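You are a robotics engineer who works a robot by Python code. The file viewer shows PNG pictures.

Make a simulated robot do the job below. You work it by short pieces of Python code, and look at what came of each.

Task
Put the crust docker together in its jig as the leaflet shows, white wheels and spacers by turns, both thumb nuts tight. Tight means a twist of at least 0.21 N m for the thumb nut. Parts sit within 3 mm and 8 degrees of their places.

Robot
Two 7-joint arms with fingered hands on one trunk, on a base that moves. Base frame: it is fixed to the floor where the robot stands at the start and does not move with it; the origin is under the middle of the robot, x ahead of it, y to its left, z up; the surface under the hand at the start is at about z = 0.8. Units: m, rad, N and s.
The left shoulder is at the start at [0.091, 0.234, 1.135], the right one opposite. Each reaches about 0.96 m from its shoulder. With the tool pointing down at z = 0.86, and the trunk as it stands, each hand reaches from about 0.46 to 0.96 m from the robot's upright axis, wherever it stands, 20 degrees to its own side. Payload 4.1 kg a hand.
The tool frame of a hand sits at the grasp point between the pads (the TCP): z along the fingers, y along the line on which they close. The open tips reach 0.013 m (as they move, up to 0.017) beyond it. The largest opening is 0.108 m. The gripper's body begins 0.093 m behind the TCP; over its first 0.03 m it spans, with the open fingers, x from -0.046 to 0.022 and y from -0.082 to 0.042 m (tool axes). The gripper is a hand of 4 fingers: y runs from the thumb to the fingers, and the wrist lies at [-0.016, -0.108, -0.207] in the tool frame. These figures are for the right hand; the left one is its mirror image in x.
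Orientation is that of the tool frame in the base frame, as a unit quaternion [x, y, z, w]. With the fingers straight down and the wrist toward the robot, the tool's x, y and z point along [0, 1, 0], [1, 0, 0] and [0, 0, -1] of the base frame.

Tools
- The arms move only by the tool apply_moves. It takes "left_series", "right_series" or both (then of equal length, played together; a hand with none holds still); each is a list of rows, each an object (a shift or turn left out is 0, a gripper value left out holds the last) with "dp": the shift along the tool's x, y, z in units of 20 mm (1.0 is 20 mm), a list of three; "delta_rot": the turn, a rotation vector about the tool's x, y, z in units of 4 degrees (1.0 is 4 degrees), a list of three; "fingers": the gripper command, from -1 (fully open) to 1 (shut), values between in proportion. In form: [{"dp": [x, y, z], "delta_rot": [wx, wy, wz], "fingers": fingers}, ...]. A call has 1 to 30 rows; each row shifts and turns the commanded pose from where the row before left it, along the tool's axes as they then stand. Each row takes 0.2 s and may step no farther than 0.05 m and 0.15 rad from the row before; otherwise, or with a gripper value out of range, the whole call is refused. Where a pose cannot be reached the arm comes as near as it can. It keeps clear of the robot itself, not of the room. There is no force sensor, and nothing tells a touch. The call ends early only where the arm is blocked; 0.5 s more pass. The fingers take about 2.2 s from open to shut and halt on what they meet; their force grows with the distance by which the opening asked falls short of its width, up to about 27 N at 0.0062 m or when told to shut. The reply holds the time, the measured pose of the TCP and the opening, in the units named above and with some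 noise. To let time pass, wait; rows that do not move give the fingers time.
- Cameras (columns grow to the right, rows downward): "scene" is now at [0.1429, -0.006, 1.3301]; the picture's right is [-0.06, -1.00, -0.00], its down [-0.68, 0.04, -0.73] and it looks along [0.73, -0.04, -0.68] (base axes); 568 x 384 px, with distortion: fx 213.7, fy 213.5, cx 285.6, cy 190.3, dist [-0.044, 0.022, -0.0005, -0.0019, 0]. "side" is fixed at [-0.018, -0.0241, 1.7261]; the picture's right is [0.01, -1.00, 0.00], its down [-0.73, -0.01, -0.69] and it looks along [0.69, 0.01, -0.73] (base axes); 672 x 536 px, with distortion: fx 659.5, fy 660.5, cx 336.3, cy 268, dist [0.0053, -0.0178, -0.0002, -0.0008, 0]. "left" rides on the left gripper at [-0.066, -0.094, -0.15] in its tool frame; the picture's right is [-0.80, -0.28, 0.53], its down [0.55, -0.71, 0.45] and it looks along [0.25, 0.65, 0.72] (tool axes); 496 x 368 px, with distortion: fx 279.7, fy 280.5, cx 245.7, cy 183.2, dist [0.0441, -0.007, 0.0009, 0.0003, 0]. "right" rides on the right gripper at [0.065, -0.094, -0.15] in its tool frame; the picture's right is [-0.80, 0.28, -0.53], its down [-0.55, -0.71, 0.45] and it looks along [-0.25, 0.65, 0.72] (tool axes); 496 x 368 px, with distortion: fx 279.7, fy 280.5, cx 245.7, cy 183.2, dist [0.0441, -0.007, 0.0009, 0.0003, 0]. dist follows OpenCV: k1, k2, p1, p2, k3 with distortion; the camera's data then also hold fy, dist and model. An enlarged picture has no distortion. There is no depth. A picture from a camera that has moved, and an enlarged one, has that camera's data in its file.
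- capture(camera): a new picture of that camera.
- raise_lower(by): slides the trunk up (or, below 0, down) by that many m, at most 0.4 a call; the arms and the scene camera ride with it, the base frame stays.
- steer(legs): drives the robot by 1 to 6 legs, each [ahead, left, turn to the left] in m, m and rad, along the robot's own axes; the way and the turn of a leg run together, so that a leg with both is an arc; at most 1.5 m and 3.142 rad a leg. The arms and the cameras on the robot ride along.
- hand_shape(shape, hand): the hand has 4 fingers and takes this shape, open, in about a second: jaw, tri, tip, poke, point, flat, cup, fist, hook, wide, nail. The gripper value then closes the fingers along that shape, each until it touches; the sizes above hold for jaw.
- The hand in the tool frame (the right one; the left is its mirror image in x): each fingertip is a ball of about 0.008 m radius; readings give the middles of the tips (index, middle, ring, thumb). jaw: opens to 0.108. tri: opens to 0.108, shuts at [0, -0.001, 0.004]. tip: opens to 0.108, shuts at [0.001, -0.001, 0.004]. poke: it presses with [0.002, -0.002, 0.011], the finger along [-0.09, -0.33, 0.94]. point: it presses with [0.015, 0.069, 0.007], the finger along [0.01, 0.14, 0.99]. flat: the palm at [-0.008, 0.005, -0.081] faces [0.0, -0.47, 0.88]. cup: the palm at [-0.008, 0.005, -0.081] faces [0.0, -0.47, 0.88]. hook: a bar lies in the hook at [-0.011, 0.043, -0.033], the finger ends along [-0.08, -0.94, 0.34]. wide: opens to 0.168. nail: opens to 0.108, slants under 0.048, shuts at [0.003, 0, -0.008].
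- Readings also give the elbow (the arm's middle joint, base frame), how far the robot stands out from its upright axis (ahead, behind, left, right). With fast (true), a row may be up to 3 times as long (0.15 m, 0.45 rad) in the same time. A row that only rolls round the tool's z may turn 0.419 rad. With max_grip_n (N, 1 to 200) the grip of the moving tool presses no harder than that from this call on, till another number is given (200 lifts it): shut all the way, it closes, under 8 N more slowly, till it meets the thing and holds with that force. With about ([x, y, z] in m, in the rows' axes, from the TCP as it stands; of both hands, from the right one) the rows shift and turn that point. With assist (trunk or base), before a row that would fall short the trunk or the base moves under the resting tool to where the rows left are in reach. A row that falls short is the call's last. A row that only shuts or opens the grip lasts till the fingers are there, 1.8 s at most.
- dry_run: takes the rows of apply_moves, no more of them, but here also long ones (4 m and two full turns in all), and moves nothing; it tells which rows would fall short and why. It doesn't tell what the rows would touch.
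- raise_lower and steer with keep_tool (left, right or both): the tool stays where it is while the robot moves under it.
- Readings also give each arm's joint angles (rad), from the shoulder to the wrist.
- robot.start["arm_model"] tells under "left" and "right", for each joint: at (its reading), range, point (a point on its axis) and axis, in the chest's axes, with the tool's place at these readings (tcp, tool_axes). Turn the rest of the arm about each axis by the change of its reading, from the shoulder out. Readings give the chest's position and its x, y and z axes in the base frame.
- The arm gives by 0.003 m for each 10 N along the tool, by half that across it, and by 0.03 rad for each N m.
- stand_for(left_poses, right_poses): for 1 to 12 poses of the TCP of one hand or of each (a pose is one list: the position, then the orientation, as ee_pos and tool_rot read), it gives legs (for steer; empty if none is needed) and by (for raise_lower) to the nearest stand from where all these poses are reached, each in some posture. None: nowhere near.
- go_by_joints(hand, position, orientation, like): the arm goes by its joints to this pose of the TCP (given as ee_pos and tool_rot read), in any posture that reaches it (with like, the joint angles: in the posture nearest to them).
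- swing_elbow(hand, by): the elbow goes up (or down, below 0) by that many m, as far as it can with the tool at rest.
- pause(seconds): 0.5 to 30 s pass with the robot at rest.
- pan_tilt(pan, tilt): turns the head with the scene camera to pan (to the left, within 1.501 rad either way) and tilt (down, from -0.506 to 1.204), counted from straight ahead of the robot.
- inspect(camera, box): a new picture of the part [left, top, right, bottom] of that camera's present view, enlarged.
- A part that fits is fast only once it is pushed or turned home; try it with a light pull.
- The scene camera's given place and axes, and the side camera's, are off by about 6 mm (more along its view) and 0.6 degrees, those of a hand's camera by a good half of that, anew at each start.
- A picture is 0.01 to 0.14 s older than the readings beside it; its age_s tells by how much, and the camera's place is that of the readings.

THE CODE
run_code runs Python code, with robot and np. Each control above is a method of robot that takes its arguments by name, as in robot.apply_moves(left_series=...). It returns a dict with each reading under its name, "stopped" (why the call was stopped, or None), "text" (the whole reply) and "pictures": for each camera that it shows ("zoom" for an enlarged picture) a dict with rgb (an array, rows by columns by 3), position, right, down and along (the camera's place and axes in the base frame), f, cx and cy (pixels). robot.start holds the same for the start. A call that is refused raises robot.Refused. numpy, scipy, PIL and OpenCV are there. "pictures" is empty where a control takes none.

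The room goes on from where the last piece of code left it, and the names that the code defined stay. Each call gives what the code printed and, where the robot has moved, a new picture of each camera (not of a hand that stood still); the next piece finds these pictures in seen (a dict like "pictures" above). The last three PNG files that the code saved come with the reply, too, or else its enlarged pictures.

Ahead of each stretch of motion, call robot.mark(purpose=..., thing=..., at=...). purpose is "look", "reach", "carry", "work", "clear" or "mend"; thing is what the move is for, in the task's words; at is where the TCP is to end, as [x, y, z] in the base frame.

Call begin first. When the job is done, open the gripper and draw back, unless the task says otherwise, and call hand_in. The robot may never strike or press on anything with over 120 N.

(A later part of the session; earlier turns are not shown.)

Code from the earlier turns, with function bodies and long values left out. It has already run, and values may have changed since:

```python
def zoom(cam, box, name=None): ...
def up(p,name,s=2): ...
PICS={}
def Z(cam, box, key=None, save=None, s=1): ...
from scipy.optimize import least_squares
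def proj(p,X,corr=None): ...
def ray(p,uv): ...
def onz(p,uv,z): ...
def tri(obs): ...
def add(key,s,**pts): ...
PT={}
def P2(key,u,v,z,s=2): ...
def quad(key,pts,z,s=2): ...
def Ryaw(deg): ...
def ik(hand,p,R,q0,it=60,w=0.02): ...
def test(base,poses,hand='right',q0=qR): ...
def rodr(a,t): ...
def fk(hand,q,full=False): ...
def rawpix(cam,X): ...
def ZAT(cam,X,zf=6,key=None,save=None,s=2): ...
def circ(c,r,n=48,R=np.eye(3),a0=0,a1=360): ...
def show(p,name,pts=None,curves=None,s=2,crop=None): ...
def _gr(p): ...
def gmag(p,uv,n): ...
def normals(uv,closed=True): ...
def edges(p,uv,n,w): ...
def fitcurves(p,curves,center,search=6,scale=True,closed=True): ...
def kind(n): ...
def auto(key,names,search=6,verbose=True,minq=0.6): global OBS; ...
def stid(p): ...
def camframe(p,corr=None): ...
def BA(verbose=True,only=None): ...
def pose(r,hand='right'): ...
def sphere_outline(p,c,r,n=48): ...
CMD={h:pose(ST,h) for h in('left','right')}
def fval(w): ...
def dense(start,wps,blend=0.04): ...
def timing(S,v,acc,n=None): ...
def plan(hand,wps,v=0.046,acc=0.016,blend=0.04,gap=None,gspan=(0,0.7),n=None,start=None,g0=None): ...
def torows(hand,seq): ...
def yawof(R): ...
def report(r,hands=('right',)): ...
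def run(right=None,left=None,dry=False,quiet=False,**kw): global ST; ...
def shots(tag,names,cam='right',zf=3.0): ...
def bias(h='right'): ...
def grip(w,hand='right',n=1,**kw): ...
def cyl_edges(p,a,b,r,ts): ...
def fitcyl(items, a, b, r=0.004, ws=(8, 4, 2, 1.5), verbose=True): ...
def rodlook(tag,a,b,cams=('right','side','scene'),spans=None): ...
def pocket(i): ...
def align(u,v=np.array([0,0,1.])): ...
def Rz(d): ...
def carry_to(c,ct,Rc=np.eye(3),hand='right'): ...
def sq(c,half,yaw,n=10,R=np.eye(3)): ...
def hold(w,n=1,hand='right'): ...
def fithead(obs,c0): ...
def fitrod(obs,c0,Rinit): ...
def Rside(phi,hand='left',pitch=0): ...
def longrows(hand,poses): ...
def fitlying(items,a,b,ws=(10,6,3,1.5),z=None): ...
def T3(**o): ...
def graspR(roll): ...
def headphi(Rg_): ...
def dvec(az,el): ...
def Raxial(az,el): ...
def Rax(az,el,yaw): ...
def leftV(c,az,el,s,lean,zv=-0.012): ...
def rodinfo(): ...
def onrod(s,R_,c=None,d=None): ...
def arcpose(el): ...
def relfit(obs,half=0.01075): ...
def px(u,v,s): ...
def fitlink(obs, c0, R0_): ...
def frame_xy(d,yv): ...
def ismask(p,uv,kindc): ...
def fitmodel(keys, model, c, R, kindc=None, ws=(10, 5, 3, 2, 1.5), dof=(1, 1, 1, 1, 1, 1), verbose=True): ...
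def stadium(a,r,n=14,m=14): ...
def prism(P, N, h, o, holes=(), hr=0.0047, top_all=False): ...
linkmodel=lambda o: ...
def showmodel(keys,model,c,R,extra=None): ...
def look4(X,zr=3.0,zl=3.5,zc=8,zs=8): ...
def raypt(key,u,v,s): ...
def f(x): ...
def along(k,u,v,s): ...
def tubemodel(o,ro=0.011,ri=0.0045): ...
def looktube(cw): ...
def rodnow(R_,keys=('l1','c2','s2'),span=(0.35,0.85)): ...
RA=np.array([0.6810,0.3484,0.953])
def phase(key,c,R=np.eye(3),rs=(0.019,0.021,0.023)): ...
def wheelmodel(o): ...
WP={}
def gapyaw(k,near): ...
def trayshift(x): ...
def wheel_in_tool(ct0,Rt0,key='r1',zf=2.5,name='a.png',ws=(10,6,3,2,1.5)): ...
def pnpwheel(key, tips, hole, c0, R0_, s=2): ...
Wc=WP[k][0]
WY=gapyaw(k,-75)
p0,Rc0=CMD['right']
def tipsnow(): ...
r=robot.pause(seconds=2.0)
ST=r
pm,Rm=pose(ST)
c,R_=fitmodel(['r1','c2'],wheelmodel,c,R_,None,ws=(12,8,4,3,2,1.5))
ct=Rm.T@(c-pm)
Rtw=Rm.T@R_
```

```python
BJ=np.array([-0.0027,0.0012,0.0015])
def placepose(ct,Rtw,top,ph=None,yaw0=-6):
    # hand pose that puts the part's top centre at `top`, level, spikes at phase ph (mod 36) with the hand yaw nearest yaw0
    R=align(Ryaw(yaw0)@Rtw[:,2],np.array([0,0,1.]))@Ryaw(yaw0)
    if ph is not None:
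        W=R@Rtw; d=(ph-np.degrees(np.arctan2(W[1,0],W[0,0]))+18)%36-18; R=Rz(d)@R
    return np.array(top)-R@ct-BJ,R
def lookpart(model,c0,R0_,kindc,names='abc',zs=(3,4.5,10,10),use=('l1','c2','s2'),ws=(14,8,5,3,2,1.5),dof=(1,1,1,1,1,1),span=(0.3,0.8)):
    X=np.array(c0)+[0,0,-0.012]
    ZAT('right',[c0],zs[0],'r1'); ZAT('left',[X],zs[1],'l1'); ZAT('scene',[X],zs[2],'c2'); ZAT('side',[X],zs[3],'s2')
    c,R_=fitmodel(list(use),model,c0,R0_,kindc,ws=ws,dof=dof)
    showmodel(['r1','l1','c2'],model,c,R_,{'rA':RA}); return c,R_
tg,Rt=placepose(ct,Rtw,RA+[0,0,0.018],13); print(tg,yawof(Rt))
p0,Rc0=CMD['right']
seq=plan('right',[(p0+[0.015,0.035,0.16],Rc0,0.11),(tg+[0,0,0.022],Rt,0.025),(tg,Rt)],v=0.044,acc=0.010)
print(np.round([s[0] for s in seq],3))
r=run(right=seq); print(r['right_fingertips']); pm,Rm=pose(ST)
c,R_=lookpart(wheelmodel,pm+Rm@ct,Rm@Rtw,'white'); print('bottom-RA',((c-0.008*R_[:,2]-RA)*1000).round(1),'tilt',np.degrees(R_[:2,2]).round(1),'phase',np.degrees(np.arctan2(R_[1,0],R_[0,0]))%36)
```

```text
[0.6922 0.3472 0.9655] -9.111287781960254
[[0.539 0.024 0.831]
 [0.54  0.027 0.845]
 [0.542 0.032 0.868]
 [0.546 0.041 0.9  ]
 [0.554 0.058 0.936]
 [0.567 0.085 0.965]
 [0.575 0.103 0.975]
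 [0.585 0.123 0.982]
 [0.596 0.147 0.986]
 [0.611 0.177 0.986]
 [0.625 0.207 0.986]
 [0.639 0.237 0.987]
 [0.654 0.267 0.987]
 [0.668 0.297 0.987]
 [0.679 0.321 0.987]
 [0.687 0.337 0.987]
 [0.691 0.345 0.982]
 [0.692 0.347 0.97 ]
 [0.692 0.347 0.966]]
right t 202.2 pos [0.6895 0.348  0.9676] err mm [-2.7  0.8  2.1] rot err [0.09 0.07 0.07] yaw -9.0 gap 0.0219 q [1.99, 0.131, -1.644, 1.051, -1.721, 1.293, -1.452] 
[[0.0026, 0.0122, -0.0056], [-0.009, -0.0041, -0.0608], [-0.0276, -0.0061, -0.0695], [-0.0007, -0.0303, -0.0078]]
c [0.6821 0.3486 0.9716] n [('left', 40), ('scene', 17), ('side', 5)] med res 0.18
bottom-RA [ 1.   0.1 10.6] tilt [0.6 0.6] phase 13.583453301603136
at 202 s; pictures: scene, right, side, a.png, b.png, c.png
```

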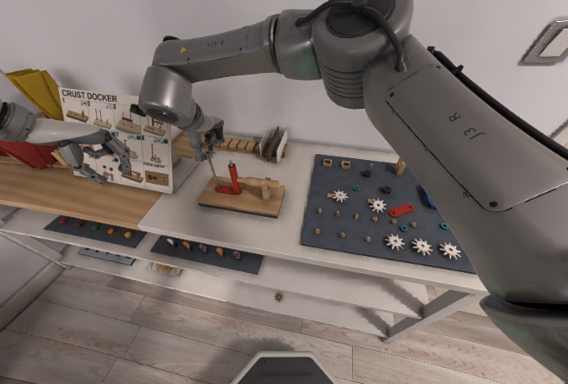

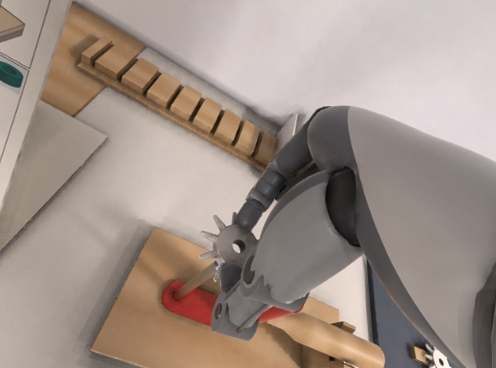

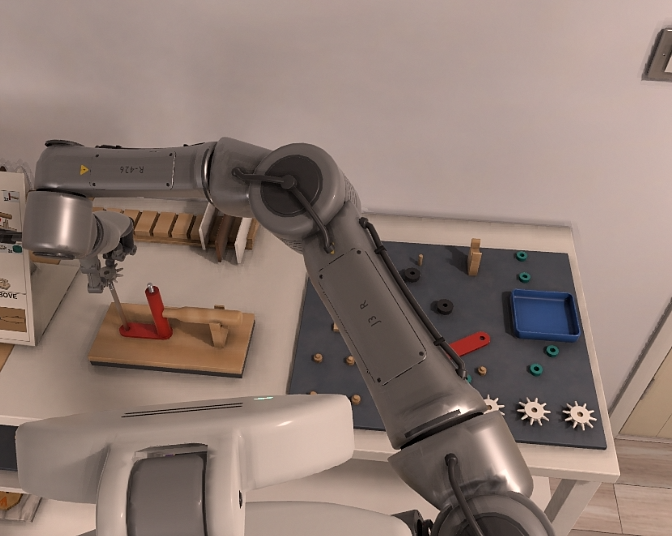

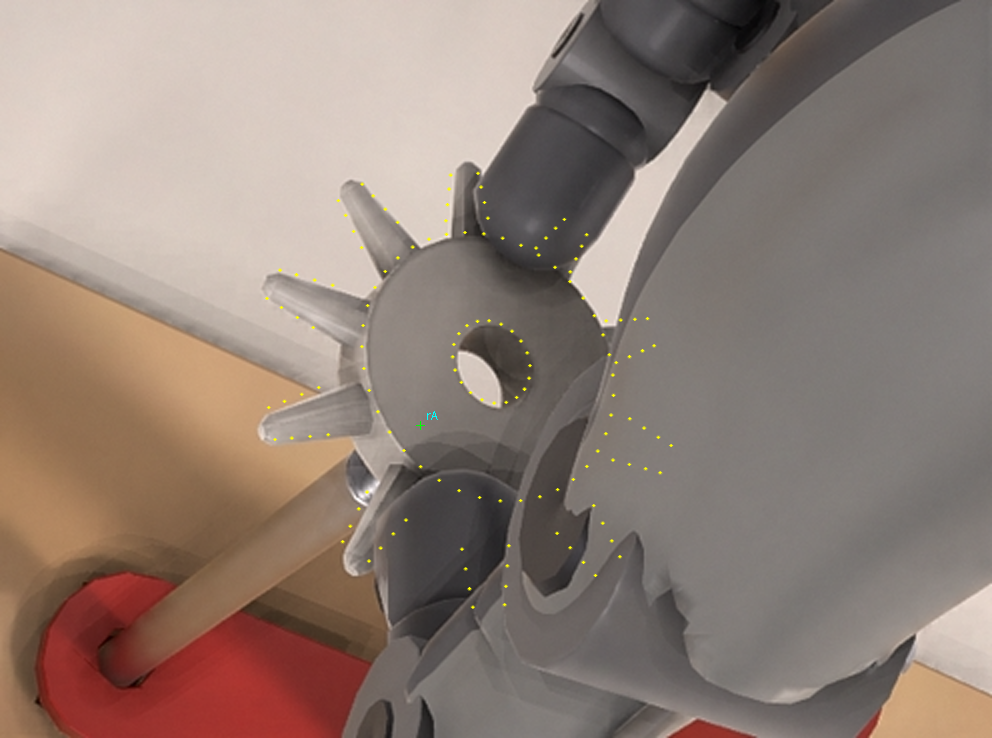

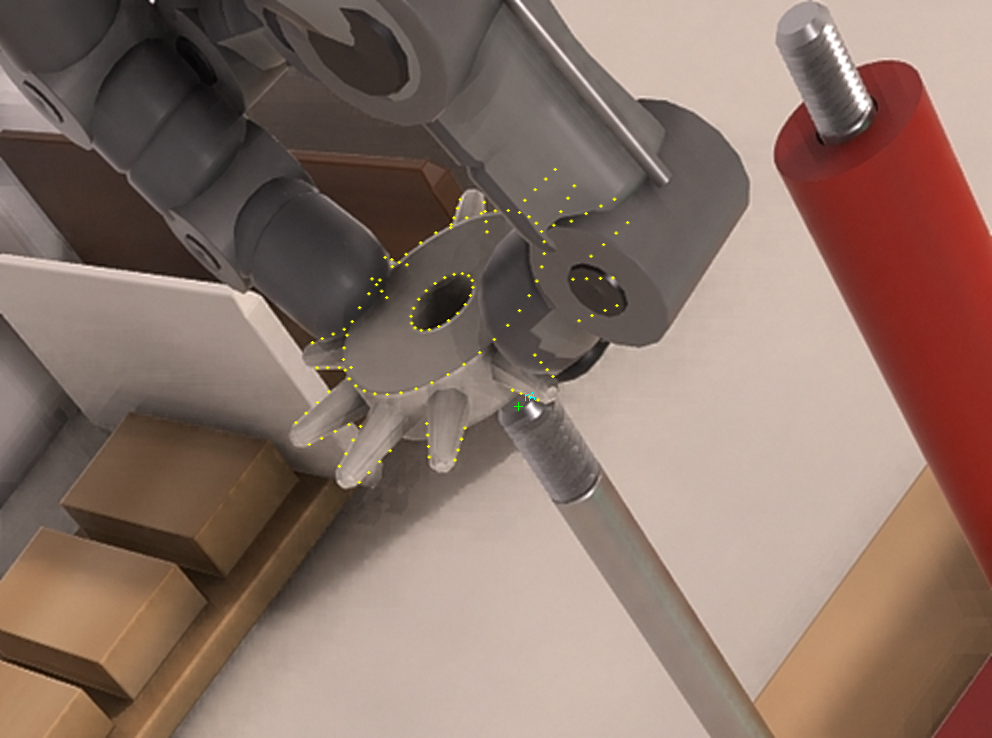

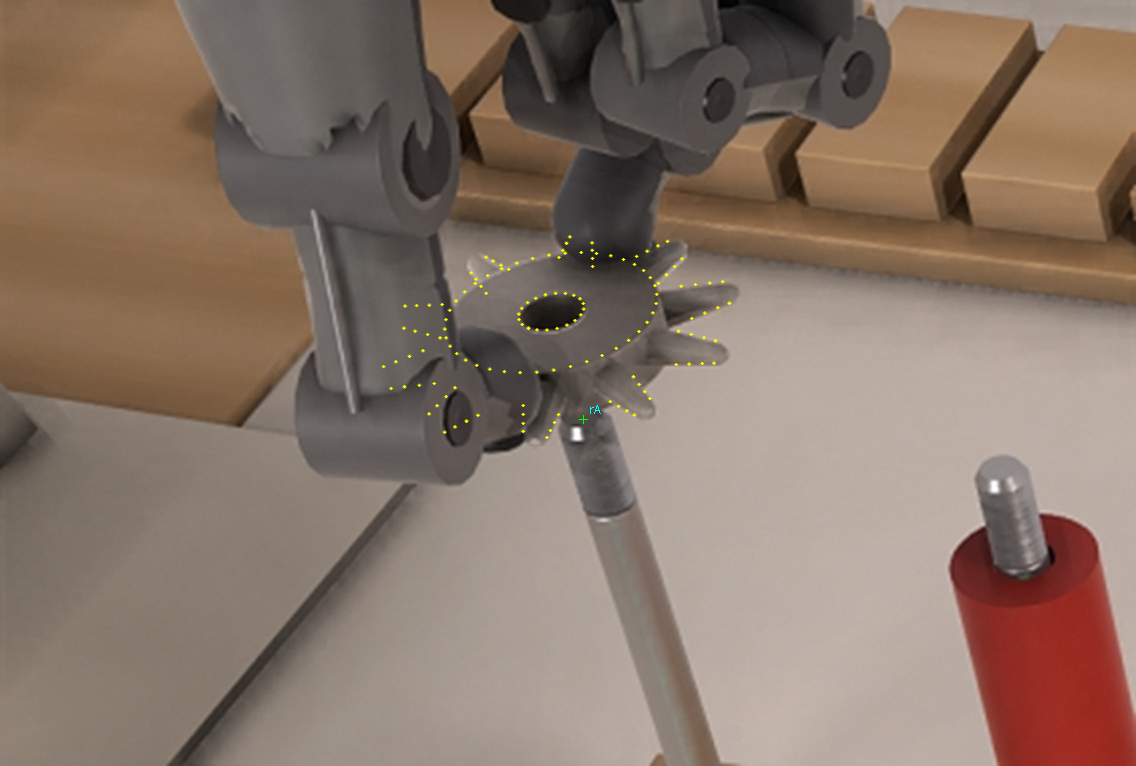

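```python
def rodnow(R_,keys=('l1','c2','s2'),span=(0.62,0.86),verbose=False):
    # the rod stands upright: fit only its x,y
    x=np.array(R_,float)
    for w in(8,4,2,1.5):
        data=[]
        for k in keys:
            p=PICS[k]; ts=np.linspace(*span,25)
            for j,E in enumerate(cyl_edges(p,x-[0,0,0.127],x,0.004,ts)):
                uv=proj(p,E); n=normals(uv,False); t,gm=edges(p,uv,n,w); data.append((p,ts,j,uv+t[:,None]*n,n,np.minimum(gm/(np.median(gm)+1e-6),1)))
        def f(d):
            B=x+[d[0],d[1],0]; return np.concatenate([((proj(p,cyl_edges(p,B-[0,0,0.127],B,0.004,ts)[j])-q)*n).sum(1)*wt for p,ts,j,q,n,wt in data]+[d/0.02])
        s=least_squares(f,np.zeros(2),loss='cauchy',f_scale=0.7,x_scale=1e-3); x=x+[*s.x,0]
    return x
c,R_=fitmodel(['l1','c2','s2'],wheelmodel,c,R_,None,ws=(4,3,2,1.5)); a=rodnow(RA); off=c-0.008*R_[:,2]-a
print('rod',a,'bottom-rod',(off*1000).round(1),'tilt',np.degrees(R_[:2,2]).round(1))
p0,Rc0=CMD['right']; q=p0-off*[1,1,0]; h=off[2]
seq=[(q+[0,0,-d],Rc0,0.0) for d in(0.002,h-0.004,h-0.001,h+0.002,h+0.005,h+0.007)]
r=run(right=seq); print(r['right_fingertips'])
c,R_=lookpart(wheelmodel,c-off*[1,1,0]-[0,0,h+0.007],R_,None,ws=(8,5,3,2,1.5)); a=rodnow(RA,span=(0.55,0.75)); print('top-rod',((c-a)*1000).round(1),'tilt',np.degrees(R_[:2,2]).round(1))
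```

```text
c [0.6822 0.3485 0.9713] n [('left', 124), ('scene', 122), ('side', 123)] med res 0.23
rod [0.6801 0.3479 0.953 ] bottom-rod [ 1.9  0.6 10.3] tilt [0.6 0.1]
right t 203.7 pos [0.6867 0.3485 0.9483] err mm [-3.5  1.9  0.1] rot err [ 0.09  0.07 -0.02] yaw -9.1 gap 0.022 q [1.97, 0.119, -1.658, 1.058, -1.738, 1.278, -1.426] 
[[0.0026, 0.0122, -0.0056], [-0.009, -0.0041, -0.0609], [-0.0275, -0.0065, -0.068], [-0.0007, -0.0303, -0.0078]]
c [0.6809 0.3486 0.9529] n [('left', 122), ('scene', 128), ('side', 128)] med res 0.19
top-rod [ 0.6  0.5 -0.1] tilt [ 0.7 -0. ]
at 204 s; pictures: scene, right, side, a.png, b.png, c.png
```

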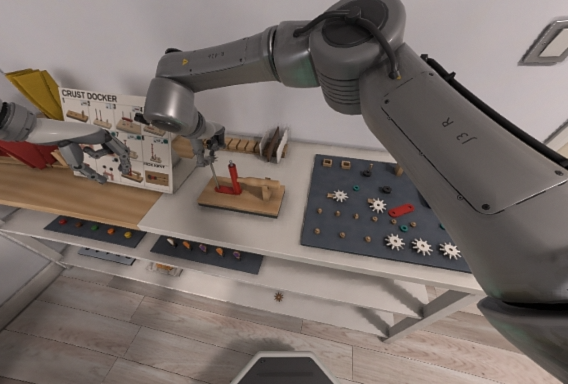

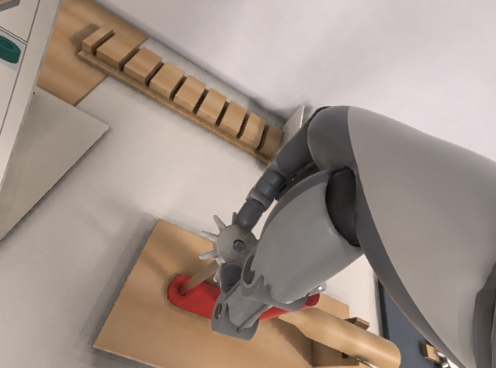

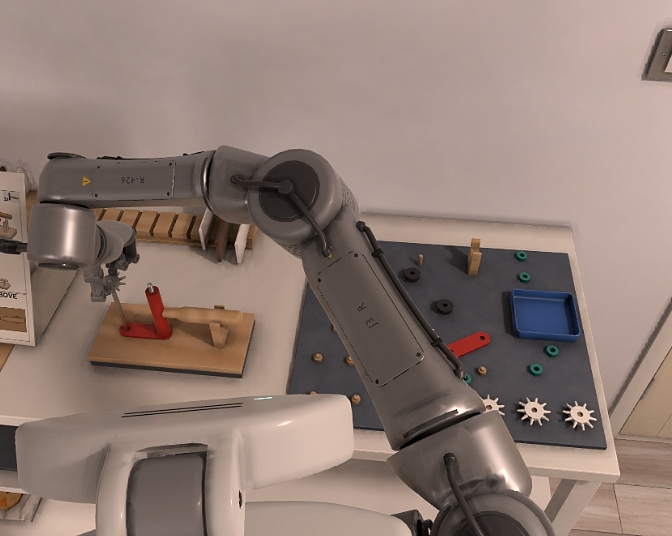

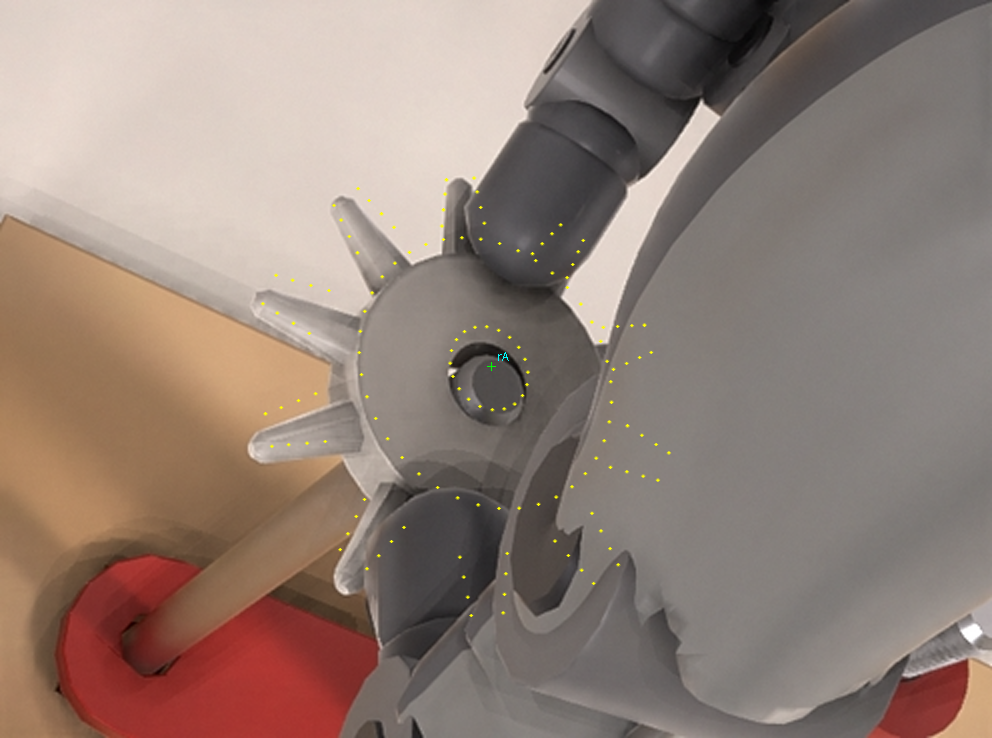

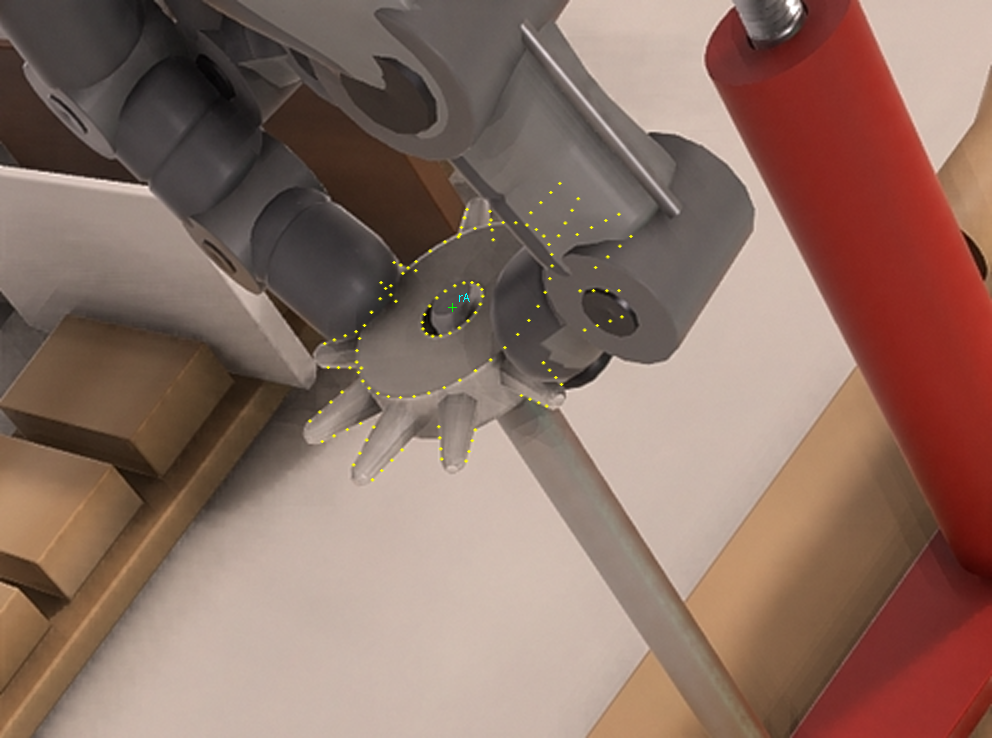

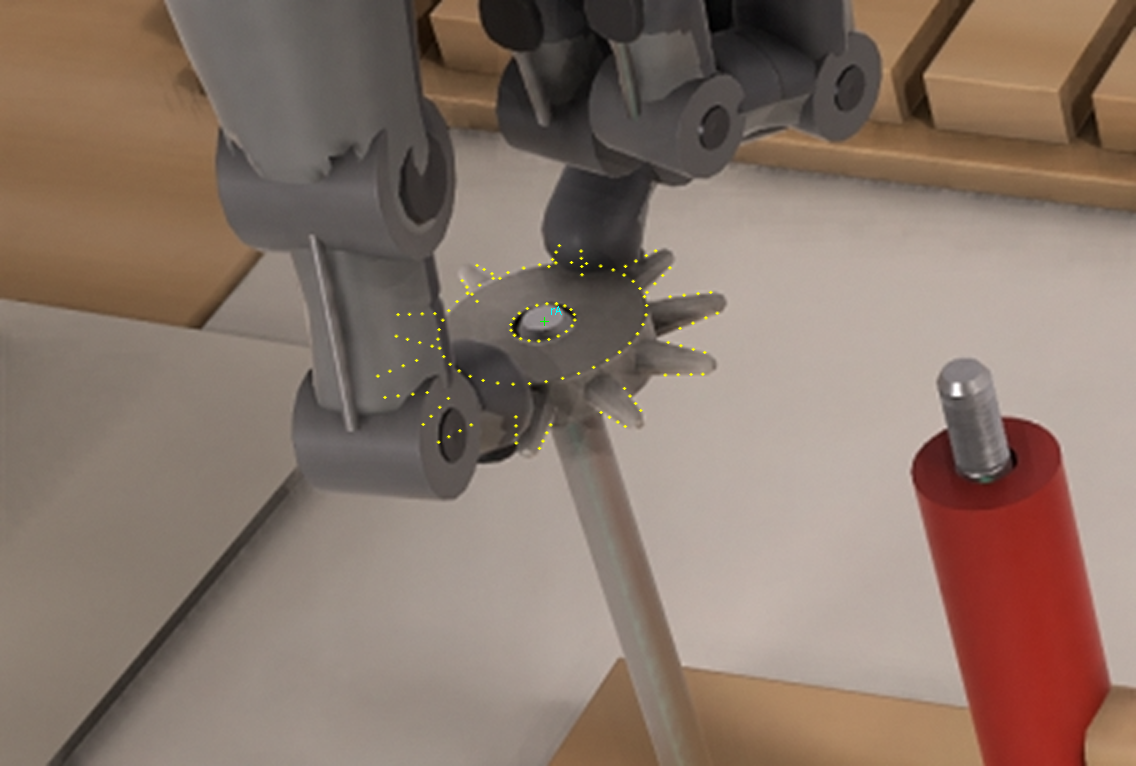

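```python
p0,Rc0=CMD['right']
r=run(right=[(p0+[0,0,-d],Rc0,0.0) for d in(0.003,0.009,0.015,0.019,0.020)])
robot.mark(purpose='clear',thing='wheel 1',at=[float(a) for a in CMD['right'][0]])
r=grip(0.068)
def stacklook(z,names='abc'):
    X=RA*[1,1,0]+[0,0,z]
    ZAT('left',[X+[0,0,0.02]],2.6,'l1'); ZAT('scene',[X+[0,0,0.02]],7,'c2'); ZAT('side',[X+[0,0,0.02]],7,'s2')
    show(PICS['l1'],'a.png',{'z':X}); show(PICS['c2'],'b.png',{'z':X}); return X
X=stacklook(0.84)
ph=phase('s2',X); c,R_=fitmodel(['l1','c2','s2'],wheelmodel,X,Rz(ph),None,ws=(8,5,3,2,1.5)); print(c,np.degrees(R_[:2,2]),np.degrees(np.arctan2(R_[1,0],R_[0,0]))%36)
```

```text
right t 205.0 pos [0.6869 0.3487 0.9289] err mm [-3.3  2.1  0.7] rot err [ 0.16 -0.02 -0.02] yaw -9.1 gap 0.022 q [1.95, 0.103, -1.676, 1.059, -1.758, 1.262, -1.401] 
right t 206.2 pos [0.6868 0.3488 0.9289] err mm [-3.4  2.2  0.7] rot err [ 0.16 -0.02 -0.02] yaw -9.1 gap 0.0682 q [1.95, 0.103, -1.676, 1.059, -1.758, 1.262, -1.401] 
[[-0.0005, 0.0425, 0.0038], [-0.0105, -0.004, -0.051], [-0.0277, -0.0083, -0.0596], [-0.0038, -0.0417, 0.0011]]
c [0.6798 0.3483 0.8398] n [('left', 135), ('scene', 136), ('side', 133)] med res 0.16
[0.6798 0.3483 0.8398] [-0.2474 -0.0127] 5.897497311187341
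at 206 s; pictures: scene, right, side, a.png, b.png
```

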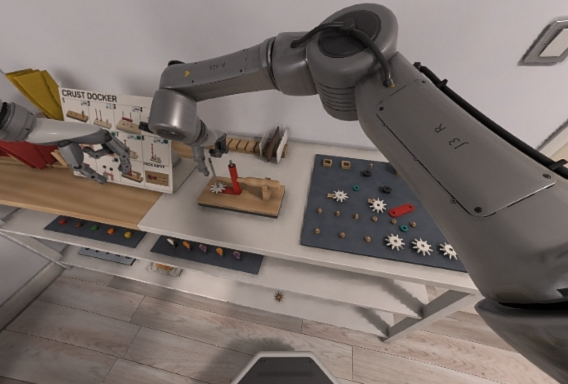

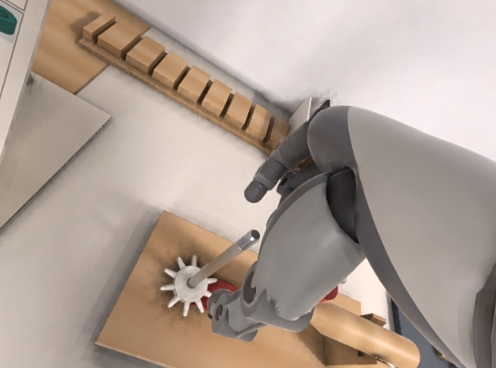

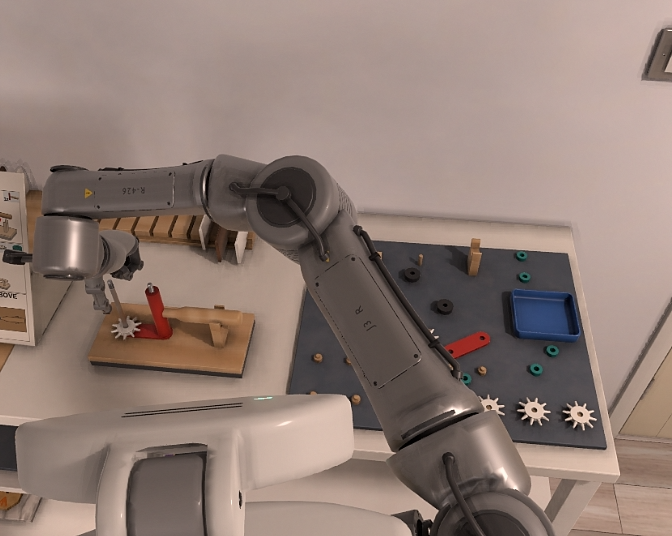

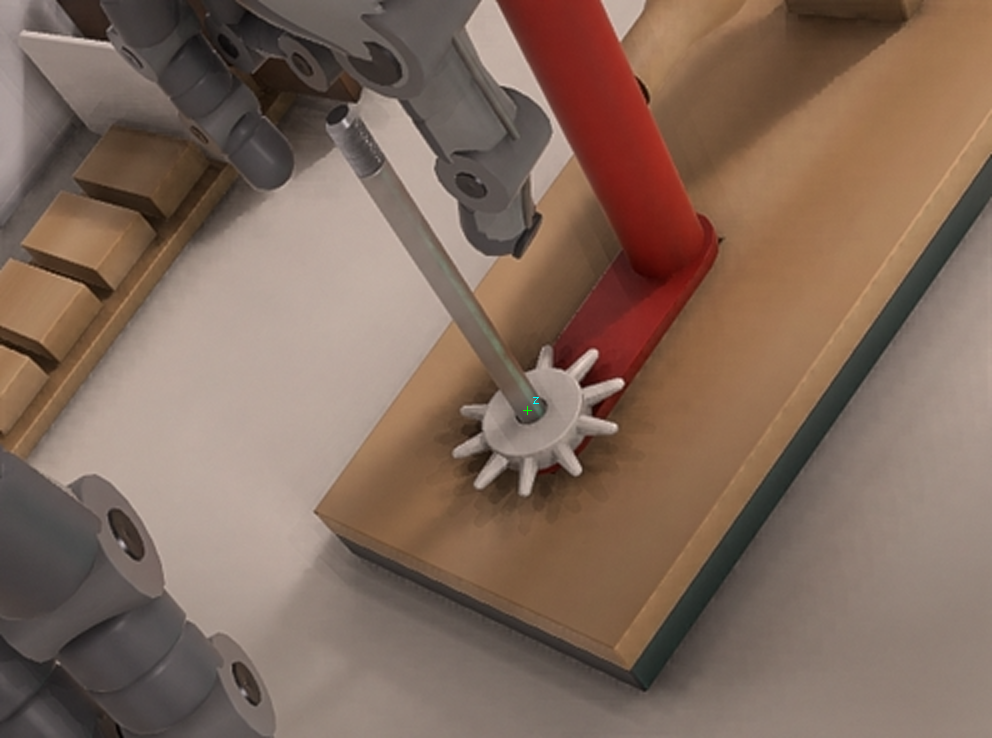

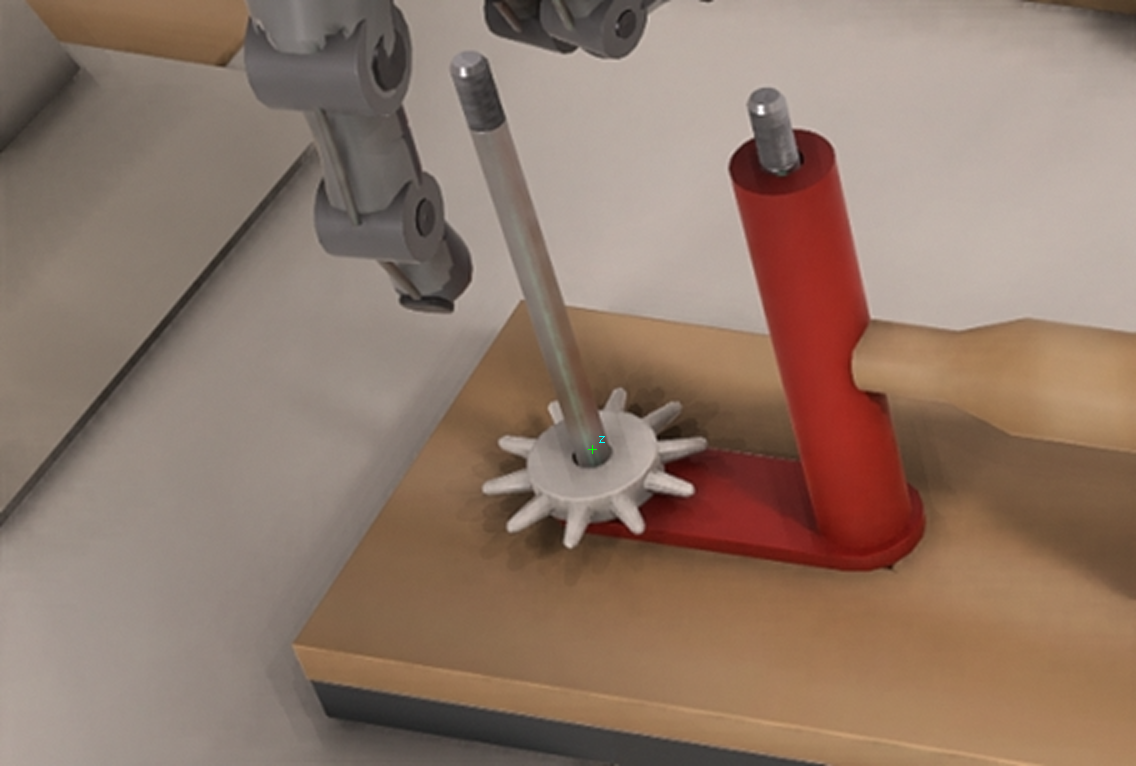

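```python
SP,SN=(lambda th:(np.c_[np.cos(th),np.sin(th)]*0.0100,np.c_[np.cos(th),np.sin(th)]))(np.linspace(0,2*np.pi,48,endpoint=False))
spacermodel=lambda o: prism(SP,SN,0.008,o,holes=[(0,0)],hr=0.0045,top_all=True)
def locate(k,cams=('scene','side'),ws=(24,14,8,4,2,1.5)):
    X=PT[k].copy(); keys=[]
    for cam in cams: ZAT(cam,[X],12,cam+k); keys.append(cam+k)
    out=[]
    for key in keys:
        if k[0]=='W': c,R_=fitmodel([key],wheelmodel,X,Rz(WP[k][1]),'white',ws=ws,dof=(1,1,0,0,0,1),verbose=False)
        else: c,R_=fitmodel([key],spacermodel,X,np.eye(3),'teal',ws=ws,dof=(1,1,0,0,0,0),verbose=False)
        out.append((c,R_)); print(k,key,c.round(4),((c-X)*1000).round(1),np.degrees(np.arctan2(R_[1,0],R_[0,0])).round(1))
    return out
for k in['S1','S2','W7','W3','W4']: locate(k,('scene',))
for k in['S3','S4','S5','S6','W5','W6']: locate(k,('side',))
p=ZAT('scene',[[0.68,-0.15,0.82]],3.2,'c2'); show(p,'a.png',{k:v for k,v in PT.items() if k[0] in 'WSnL' and v[1]<0.1})
```

```text
S1 sceneS1 [ 0.7499 -0.106   0.8178] [ 0.6  0.3 -0. ] 0.0
S2 sceneS2 [ 0.5989 -0.2259  0.8178] [ 0.3  0.3 -0. ] -0.0
W7 sceneW7 [ 0.7017 -0.0472  0.8256] [1.1 0.3 0. ] 9.8
W3 sceneW3 [ 0.5465 -0.1858  0.8256] [0.5 0.4 0. ] 7.5
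W4 sceneW4 [ 0.5397 -0.2557  0.8256] [0.3 0.2 0. ] -6.5
S3 sideS3 [ 0.6192 -0.3463  0.8178] [-0.1  1.  -0. ] -0.0
S4 sideS4 [ 0.658  -0.3811  0.8178] [-0.1  1.  -0. ] -0.0
S5 sideS5 [ 0.8283 -0.3643  0.8178] [-0.   0.9 -0. ] -0.0
S6 sideS6 [ 0.8845 -0.3685  0.8178] [-0.1  0.8 -0. ] -0.0
W5 sideW5 [ 0.5357 -0.3253  0.8256] [0. 1. 0.] 15.5
W6 sideW6 [ 0.5292 -0.3953  0.8256] [0.1 1.  0. ] 1.4
at 206 s; pictures: a.png
```

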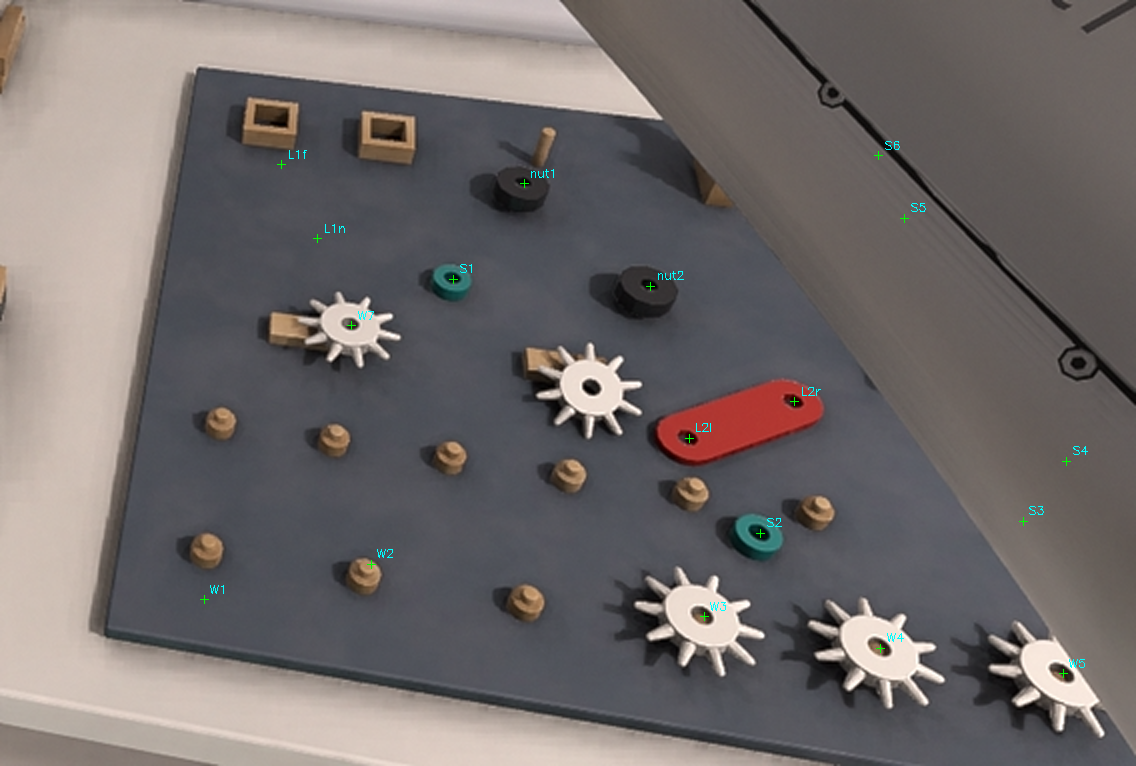

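```python
trayshift([0.0002,0.0008,0])
BT=np.array([-0.003,0.001,0.0018])
def approach(k,yaw,off,zc,gap,hover=0.016,via=None,gspan=(0.25,0.8),X=None,Rg=None,dry=False):
    X=PT[k] if X is None else X; Rl=Ryaw(yaw) if Rg is None else Rg
    tg=X*[1,1,0]+[0,0,zc]-(Rl@np.array([*off,0]))*[1,1,0]-BT
    p0,Rc0=CMD['right']
    w=[(p0+[0,0,0.06],Rc0,0.025)]+(via or [])+[(tg+[0,0,0.13],Rl,0.10),(tg+[0,0,hover],Rl)]
    seq=plan('right',w,gap=gap,gspan=gspan)
    r=run(right=seq,dry=dry)
    if not dry: print(r['right_fingertips'])
    return tg,Rl
def centre(k,model,kindc,R0_=np.eye(3),zf=2.5,dof=(1,1,0,0,0,0)):
    pm,Rm=pose(ST); X=PT[k]; ZAT('right',[X],zf,'r1')
    c,R_=fitmodel(['r1'],model,X,R0_,kindc,ws=(14,8,5,3,2,1.5),dof=dof); showmodel(['r1'],model,c,R_)
    a,b=Rm.T@(c-pm),Rm.T@(X-pm); print('in tool by hand cam',(a*1000).round(1),'by FK',(b*1000).round(1)); return a,b
k='S1'
robot.mark(purpose='reach',thing='spacer 1',at=[float(PT[k][0]),float(PT[k][1]),0.81])
tg,Rl=approach(k,-10,(0.001,0),0.8092,0.031)
a,b=centre(k,spacermodel,'teal')
```

```text
right t 210.2 pos [ 0.7494 -0.1062  0.8237] err mm [-2.9  1.3  0.3] rot err [0.   0.   0.18] yaw -9.8 gap 0.0316 q [1.688, 1.037, -1.925, 1.78, -2.133, 0.958, -1.463] 
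[[0.0015, 0.0231, -0.0073], [-0.0105, -0.004, -0.051], [-0.0277, -0.0083, -0.0596], [0.0002, -0.0237, -0.0092]]
c [ 0.7497 -0.1052  0.8178] n [('right', 84)] med res 0.18
in tool by hand cam [1.  0.1 5.9] by FK [0.7 0.  5.9]
at 210 s; pictures: scene, right, side, a.png
```

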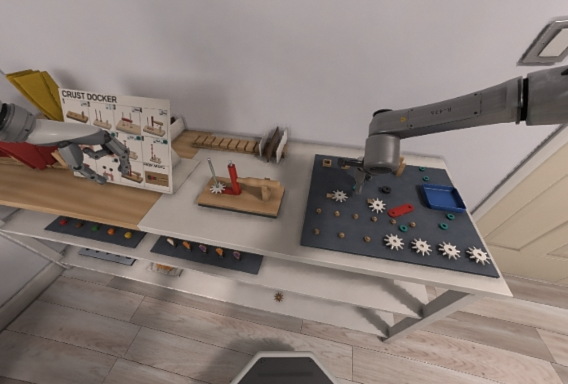

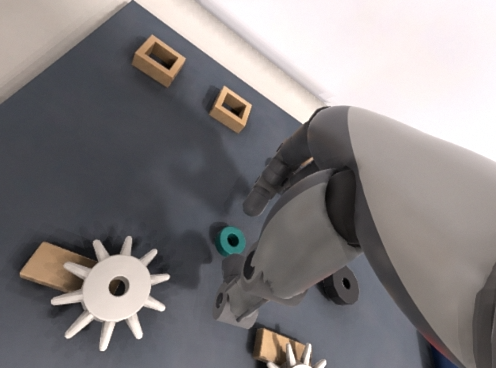

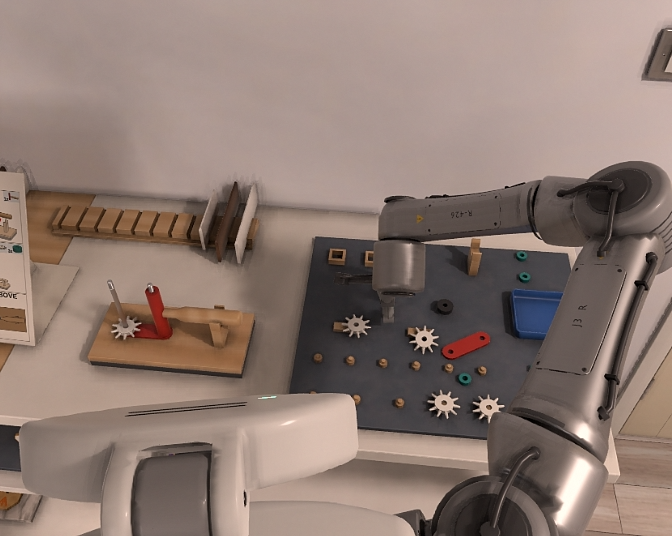

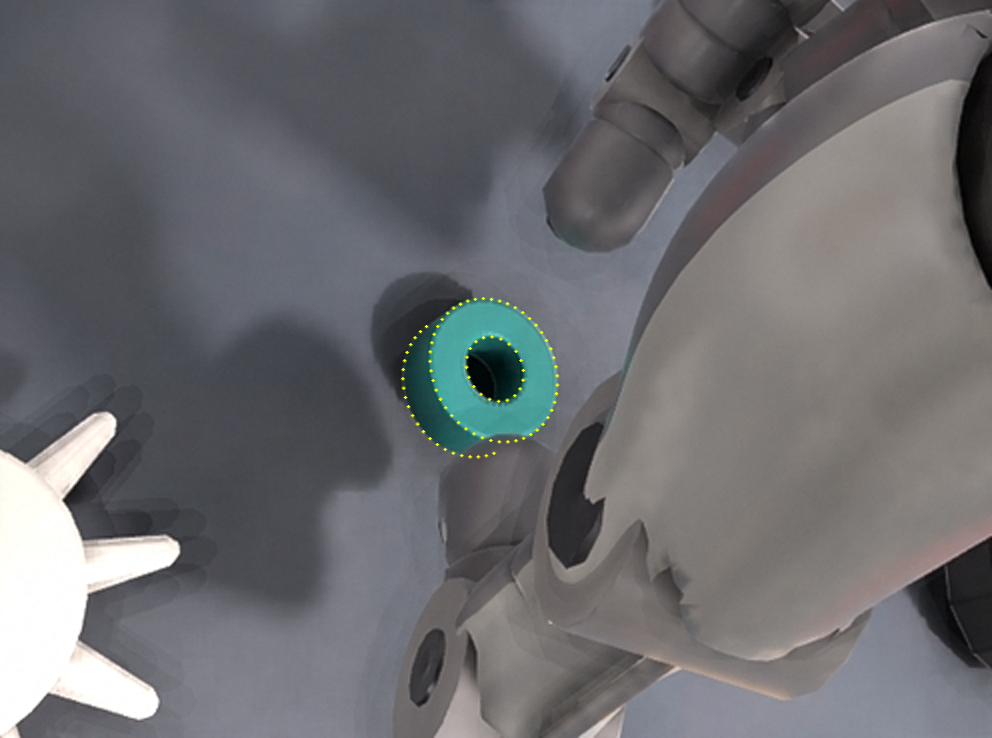

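```python
def pick(tg,Rl,force,wait=5,lift=(0.001,0.002,0.0035,0.005,0.007,0.010,0.014,0.018),thing='',at=None):
    r=run(right=plan('right',[(tg,Rl)],v=0.006,acc=0.004)); print(r['right_fingertips'])
    r=grip(0.0,n=wait,max_grip_n=force)
    robot.mark(purpose='carry',thing=thing,at=at or [float(RA[0]),float(RA[1]),0.93])
    p0,Rc0=CMD['right']
    r=run(right=[(p0+[0,0,d],Rc0,0.0) for d in lift]); print(r['right_fingertips']); return r
def inhand(model,kindc,ct0,Rt0,cams=('right','scene'),dof=(1,1,1,1,1,1),ws=(14,8,5,3,2,1.5)):
    pm,Rm=pose(ST); f=np.array(ST['right_fingertips']); X=pm+Rm@ct0; keys=[]
    for cam in cams: ZAT(cam,[X],{'right':3,'scene':12,'side':12}[cam],'h'+cam); keys.append('h'+cam)
    c,R_=fitmodel(keys,model,X,Rm@Rt0,kindc,ws=ws,dof=dof); showmodel(keys,model,c,R_)
    ct,Rt_=Rm.T@(c-pm),Rm.T@R_; print('in tool mm',(ct*1000).round(1),'normal deg',np.degrees(Rt_[:2,2]).round(1)); return ct,Rt_
def pinchmid(z=-0.005):
    f=np.array(ST['right_fingertips']); m=(f[0]+f[3])/2; return np.array([m[0],m[1]+0.0006,z])
FL=np.diag([1.,-1,-1])
tg[2]=0.8082
r=pick(tg,Rl,6,thing='spacer 1')
ct,Rtw=inhand(spacermodel,'teal',pinchmid(),FL,cams=('right','side','scene'),dof=(1,1,1,1,1,0))
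```

```text
right t 211.4 pos [ 0.7508 -0.1061  0.811 ] err mm [-1.5  1.4  2.8] rot err [0.   0.   0.18] yaw -9.8 gap 0.0321 q [1.663, 1.021, -1.925, 1.77, -2.161, 0.953, -1.442] 
[[0.0015, 0.0231, -0.0073], [-0.0105, -0.004, -0.051], [-0.0277, -0.0083, -0.0596], [0.0002, -0.0237, -0.0092]]
right t 213.6 pos [ 0.7508 -0.1063  0.8107] err mm [-1.5  1.2  2.5] rot err [0.   0.   0.18] yaw -9.8 gap 0.016 q [1.662, 1.021, -1.925, 1.77, -2.161, 0.951, -1.442] 
[[0.002, 0.0146, -0.0082], [-0.0087, -0.0043, -0.0619], [-0.0273, -0.0059, -0.0698], [0.0013, -0.0154, -0.0096]]
right t 215.7 pos [ 0.7495 -0.1059  0.8269] err mm [-2.8  1.6  0.7] rot err [0.   0.   0.18] yaw -9.8 gap 0.0139 q [1.707, 1.035, -1.941, 1.78, -2.121, 0.951, -1.463] 
[[0.0026, 0.0135, -0.008], [-0.0098, -0.0022, -0.0635], [-0.0268, -0.0051, -0.0714], [0.0013, -0.0154, -0.0096]]
c [ 0.7525 -0.105   0.8268] n [('right', 36), ('scene', 15)] med res 0.28
in tool mm [1.4 2.8 0.1] normal deg [-23.3  -7.8]
at 216 s; pictures: scene, right, side, a.png, b.png, c.png
```

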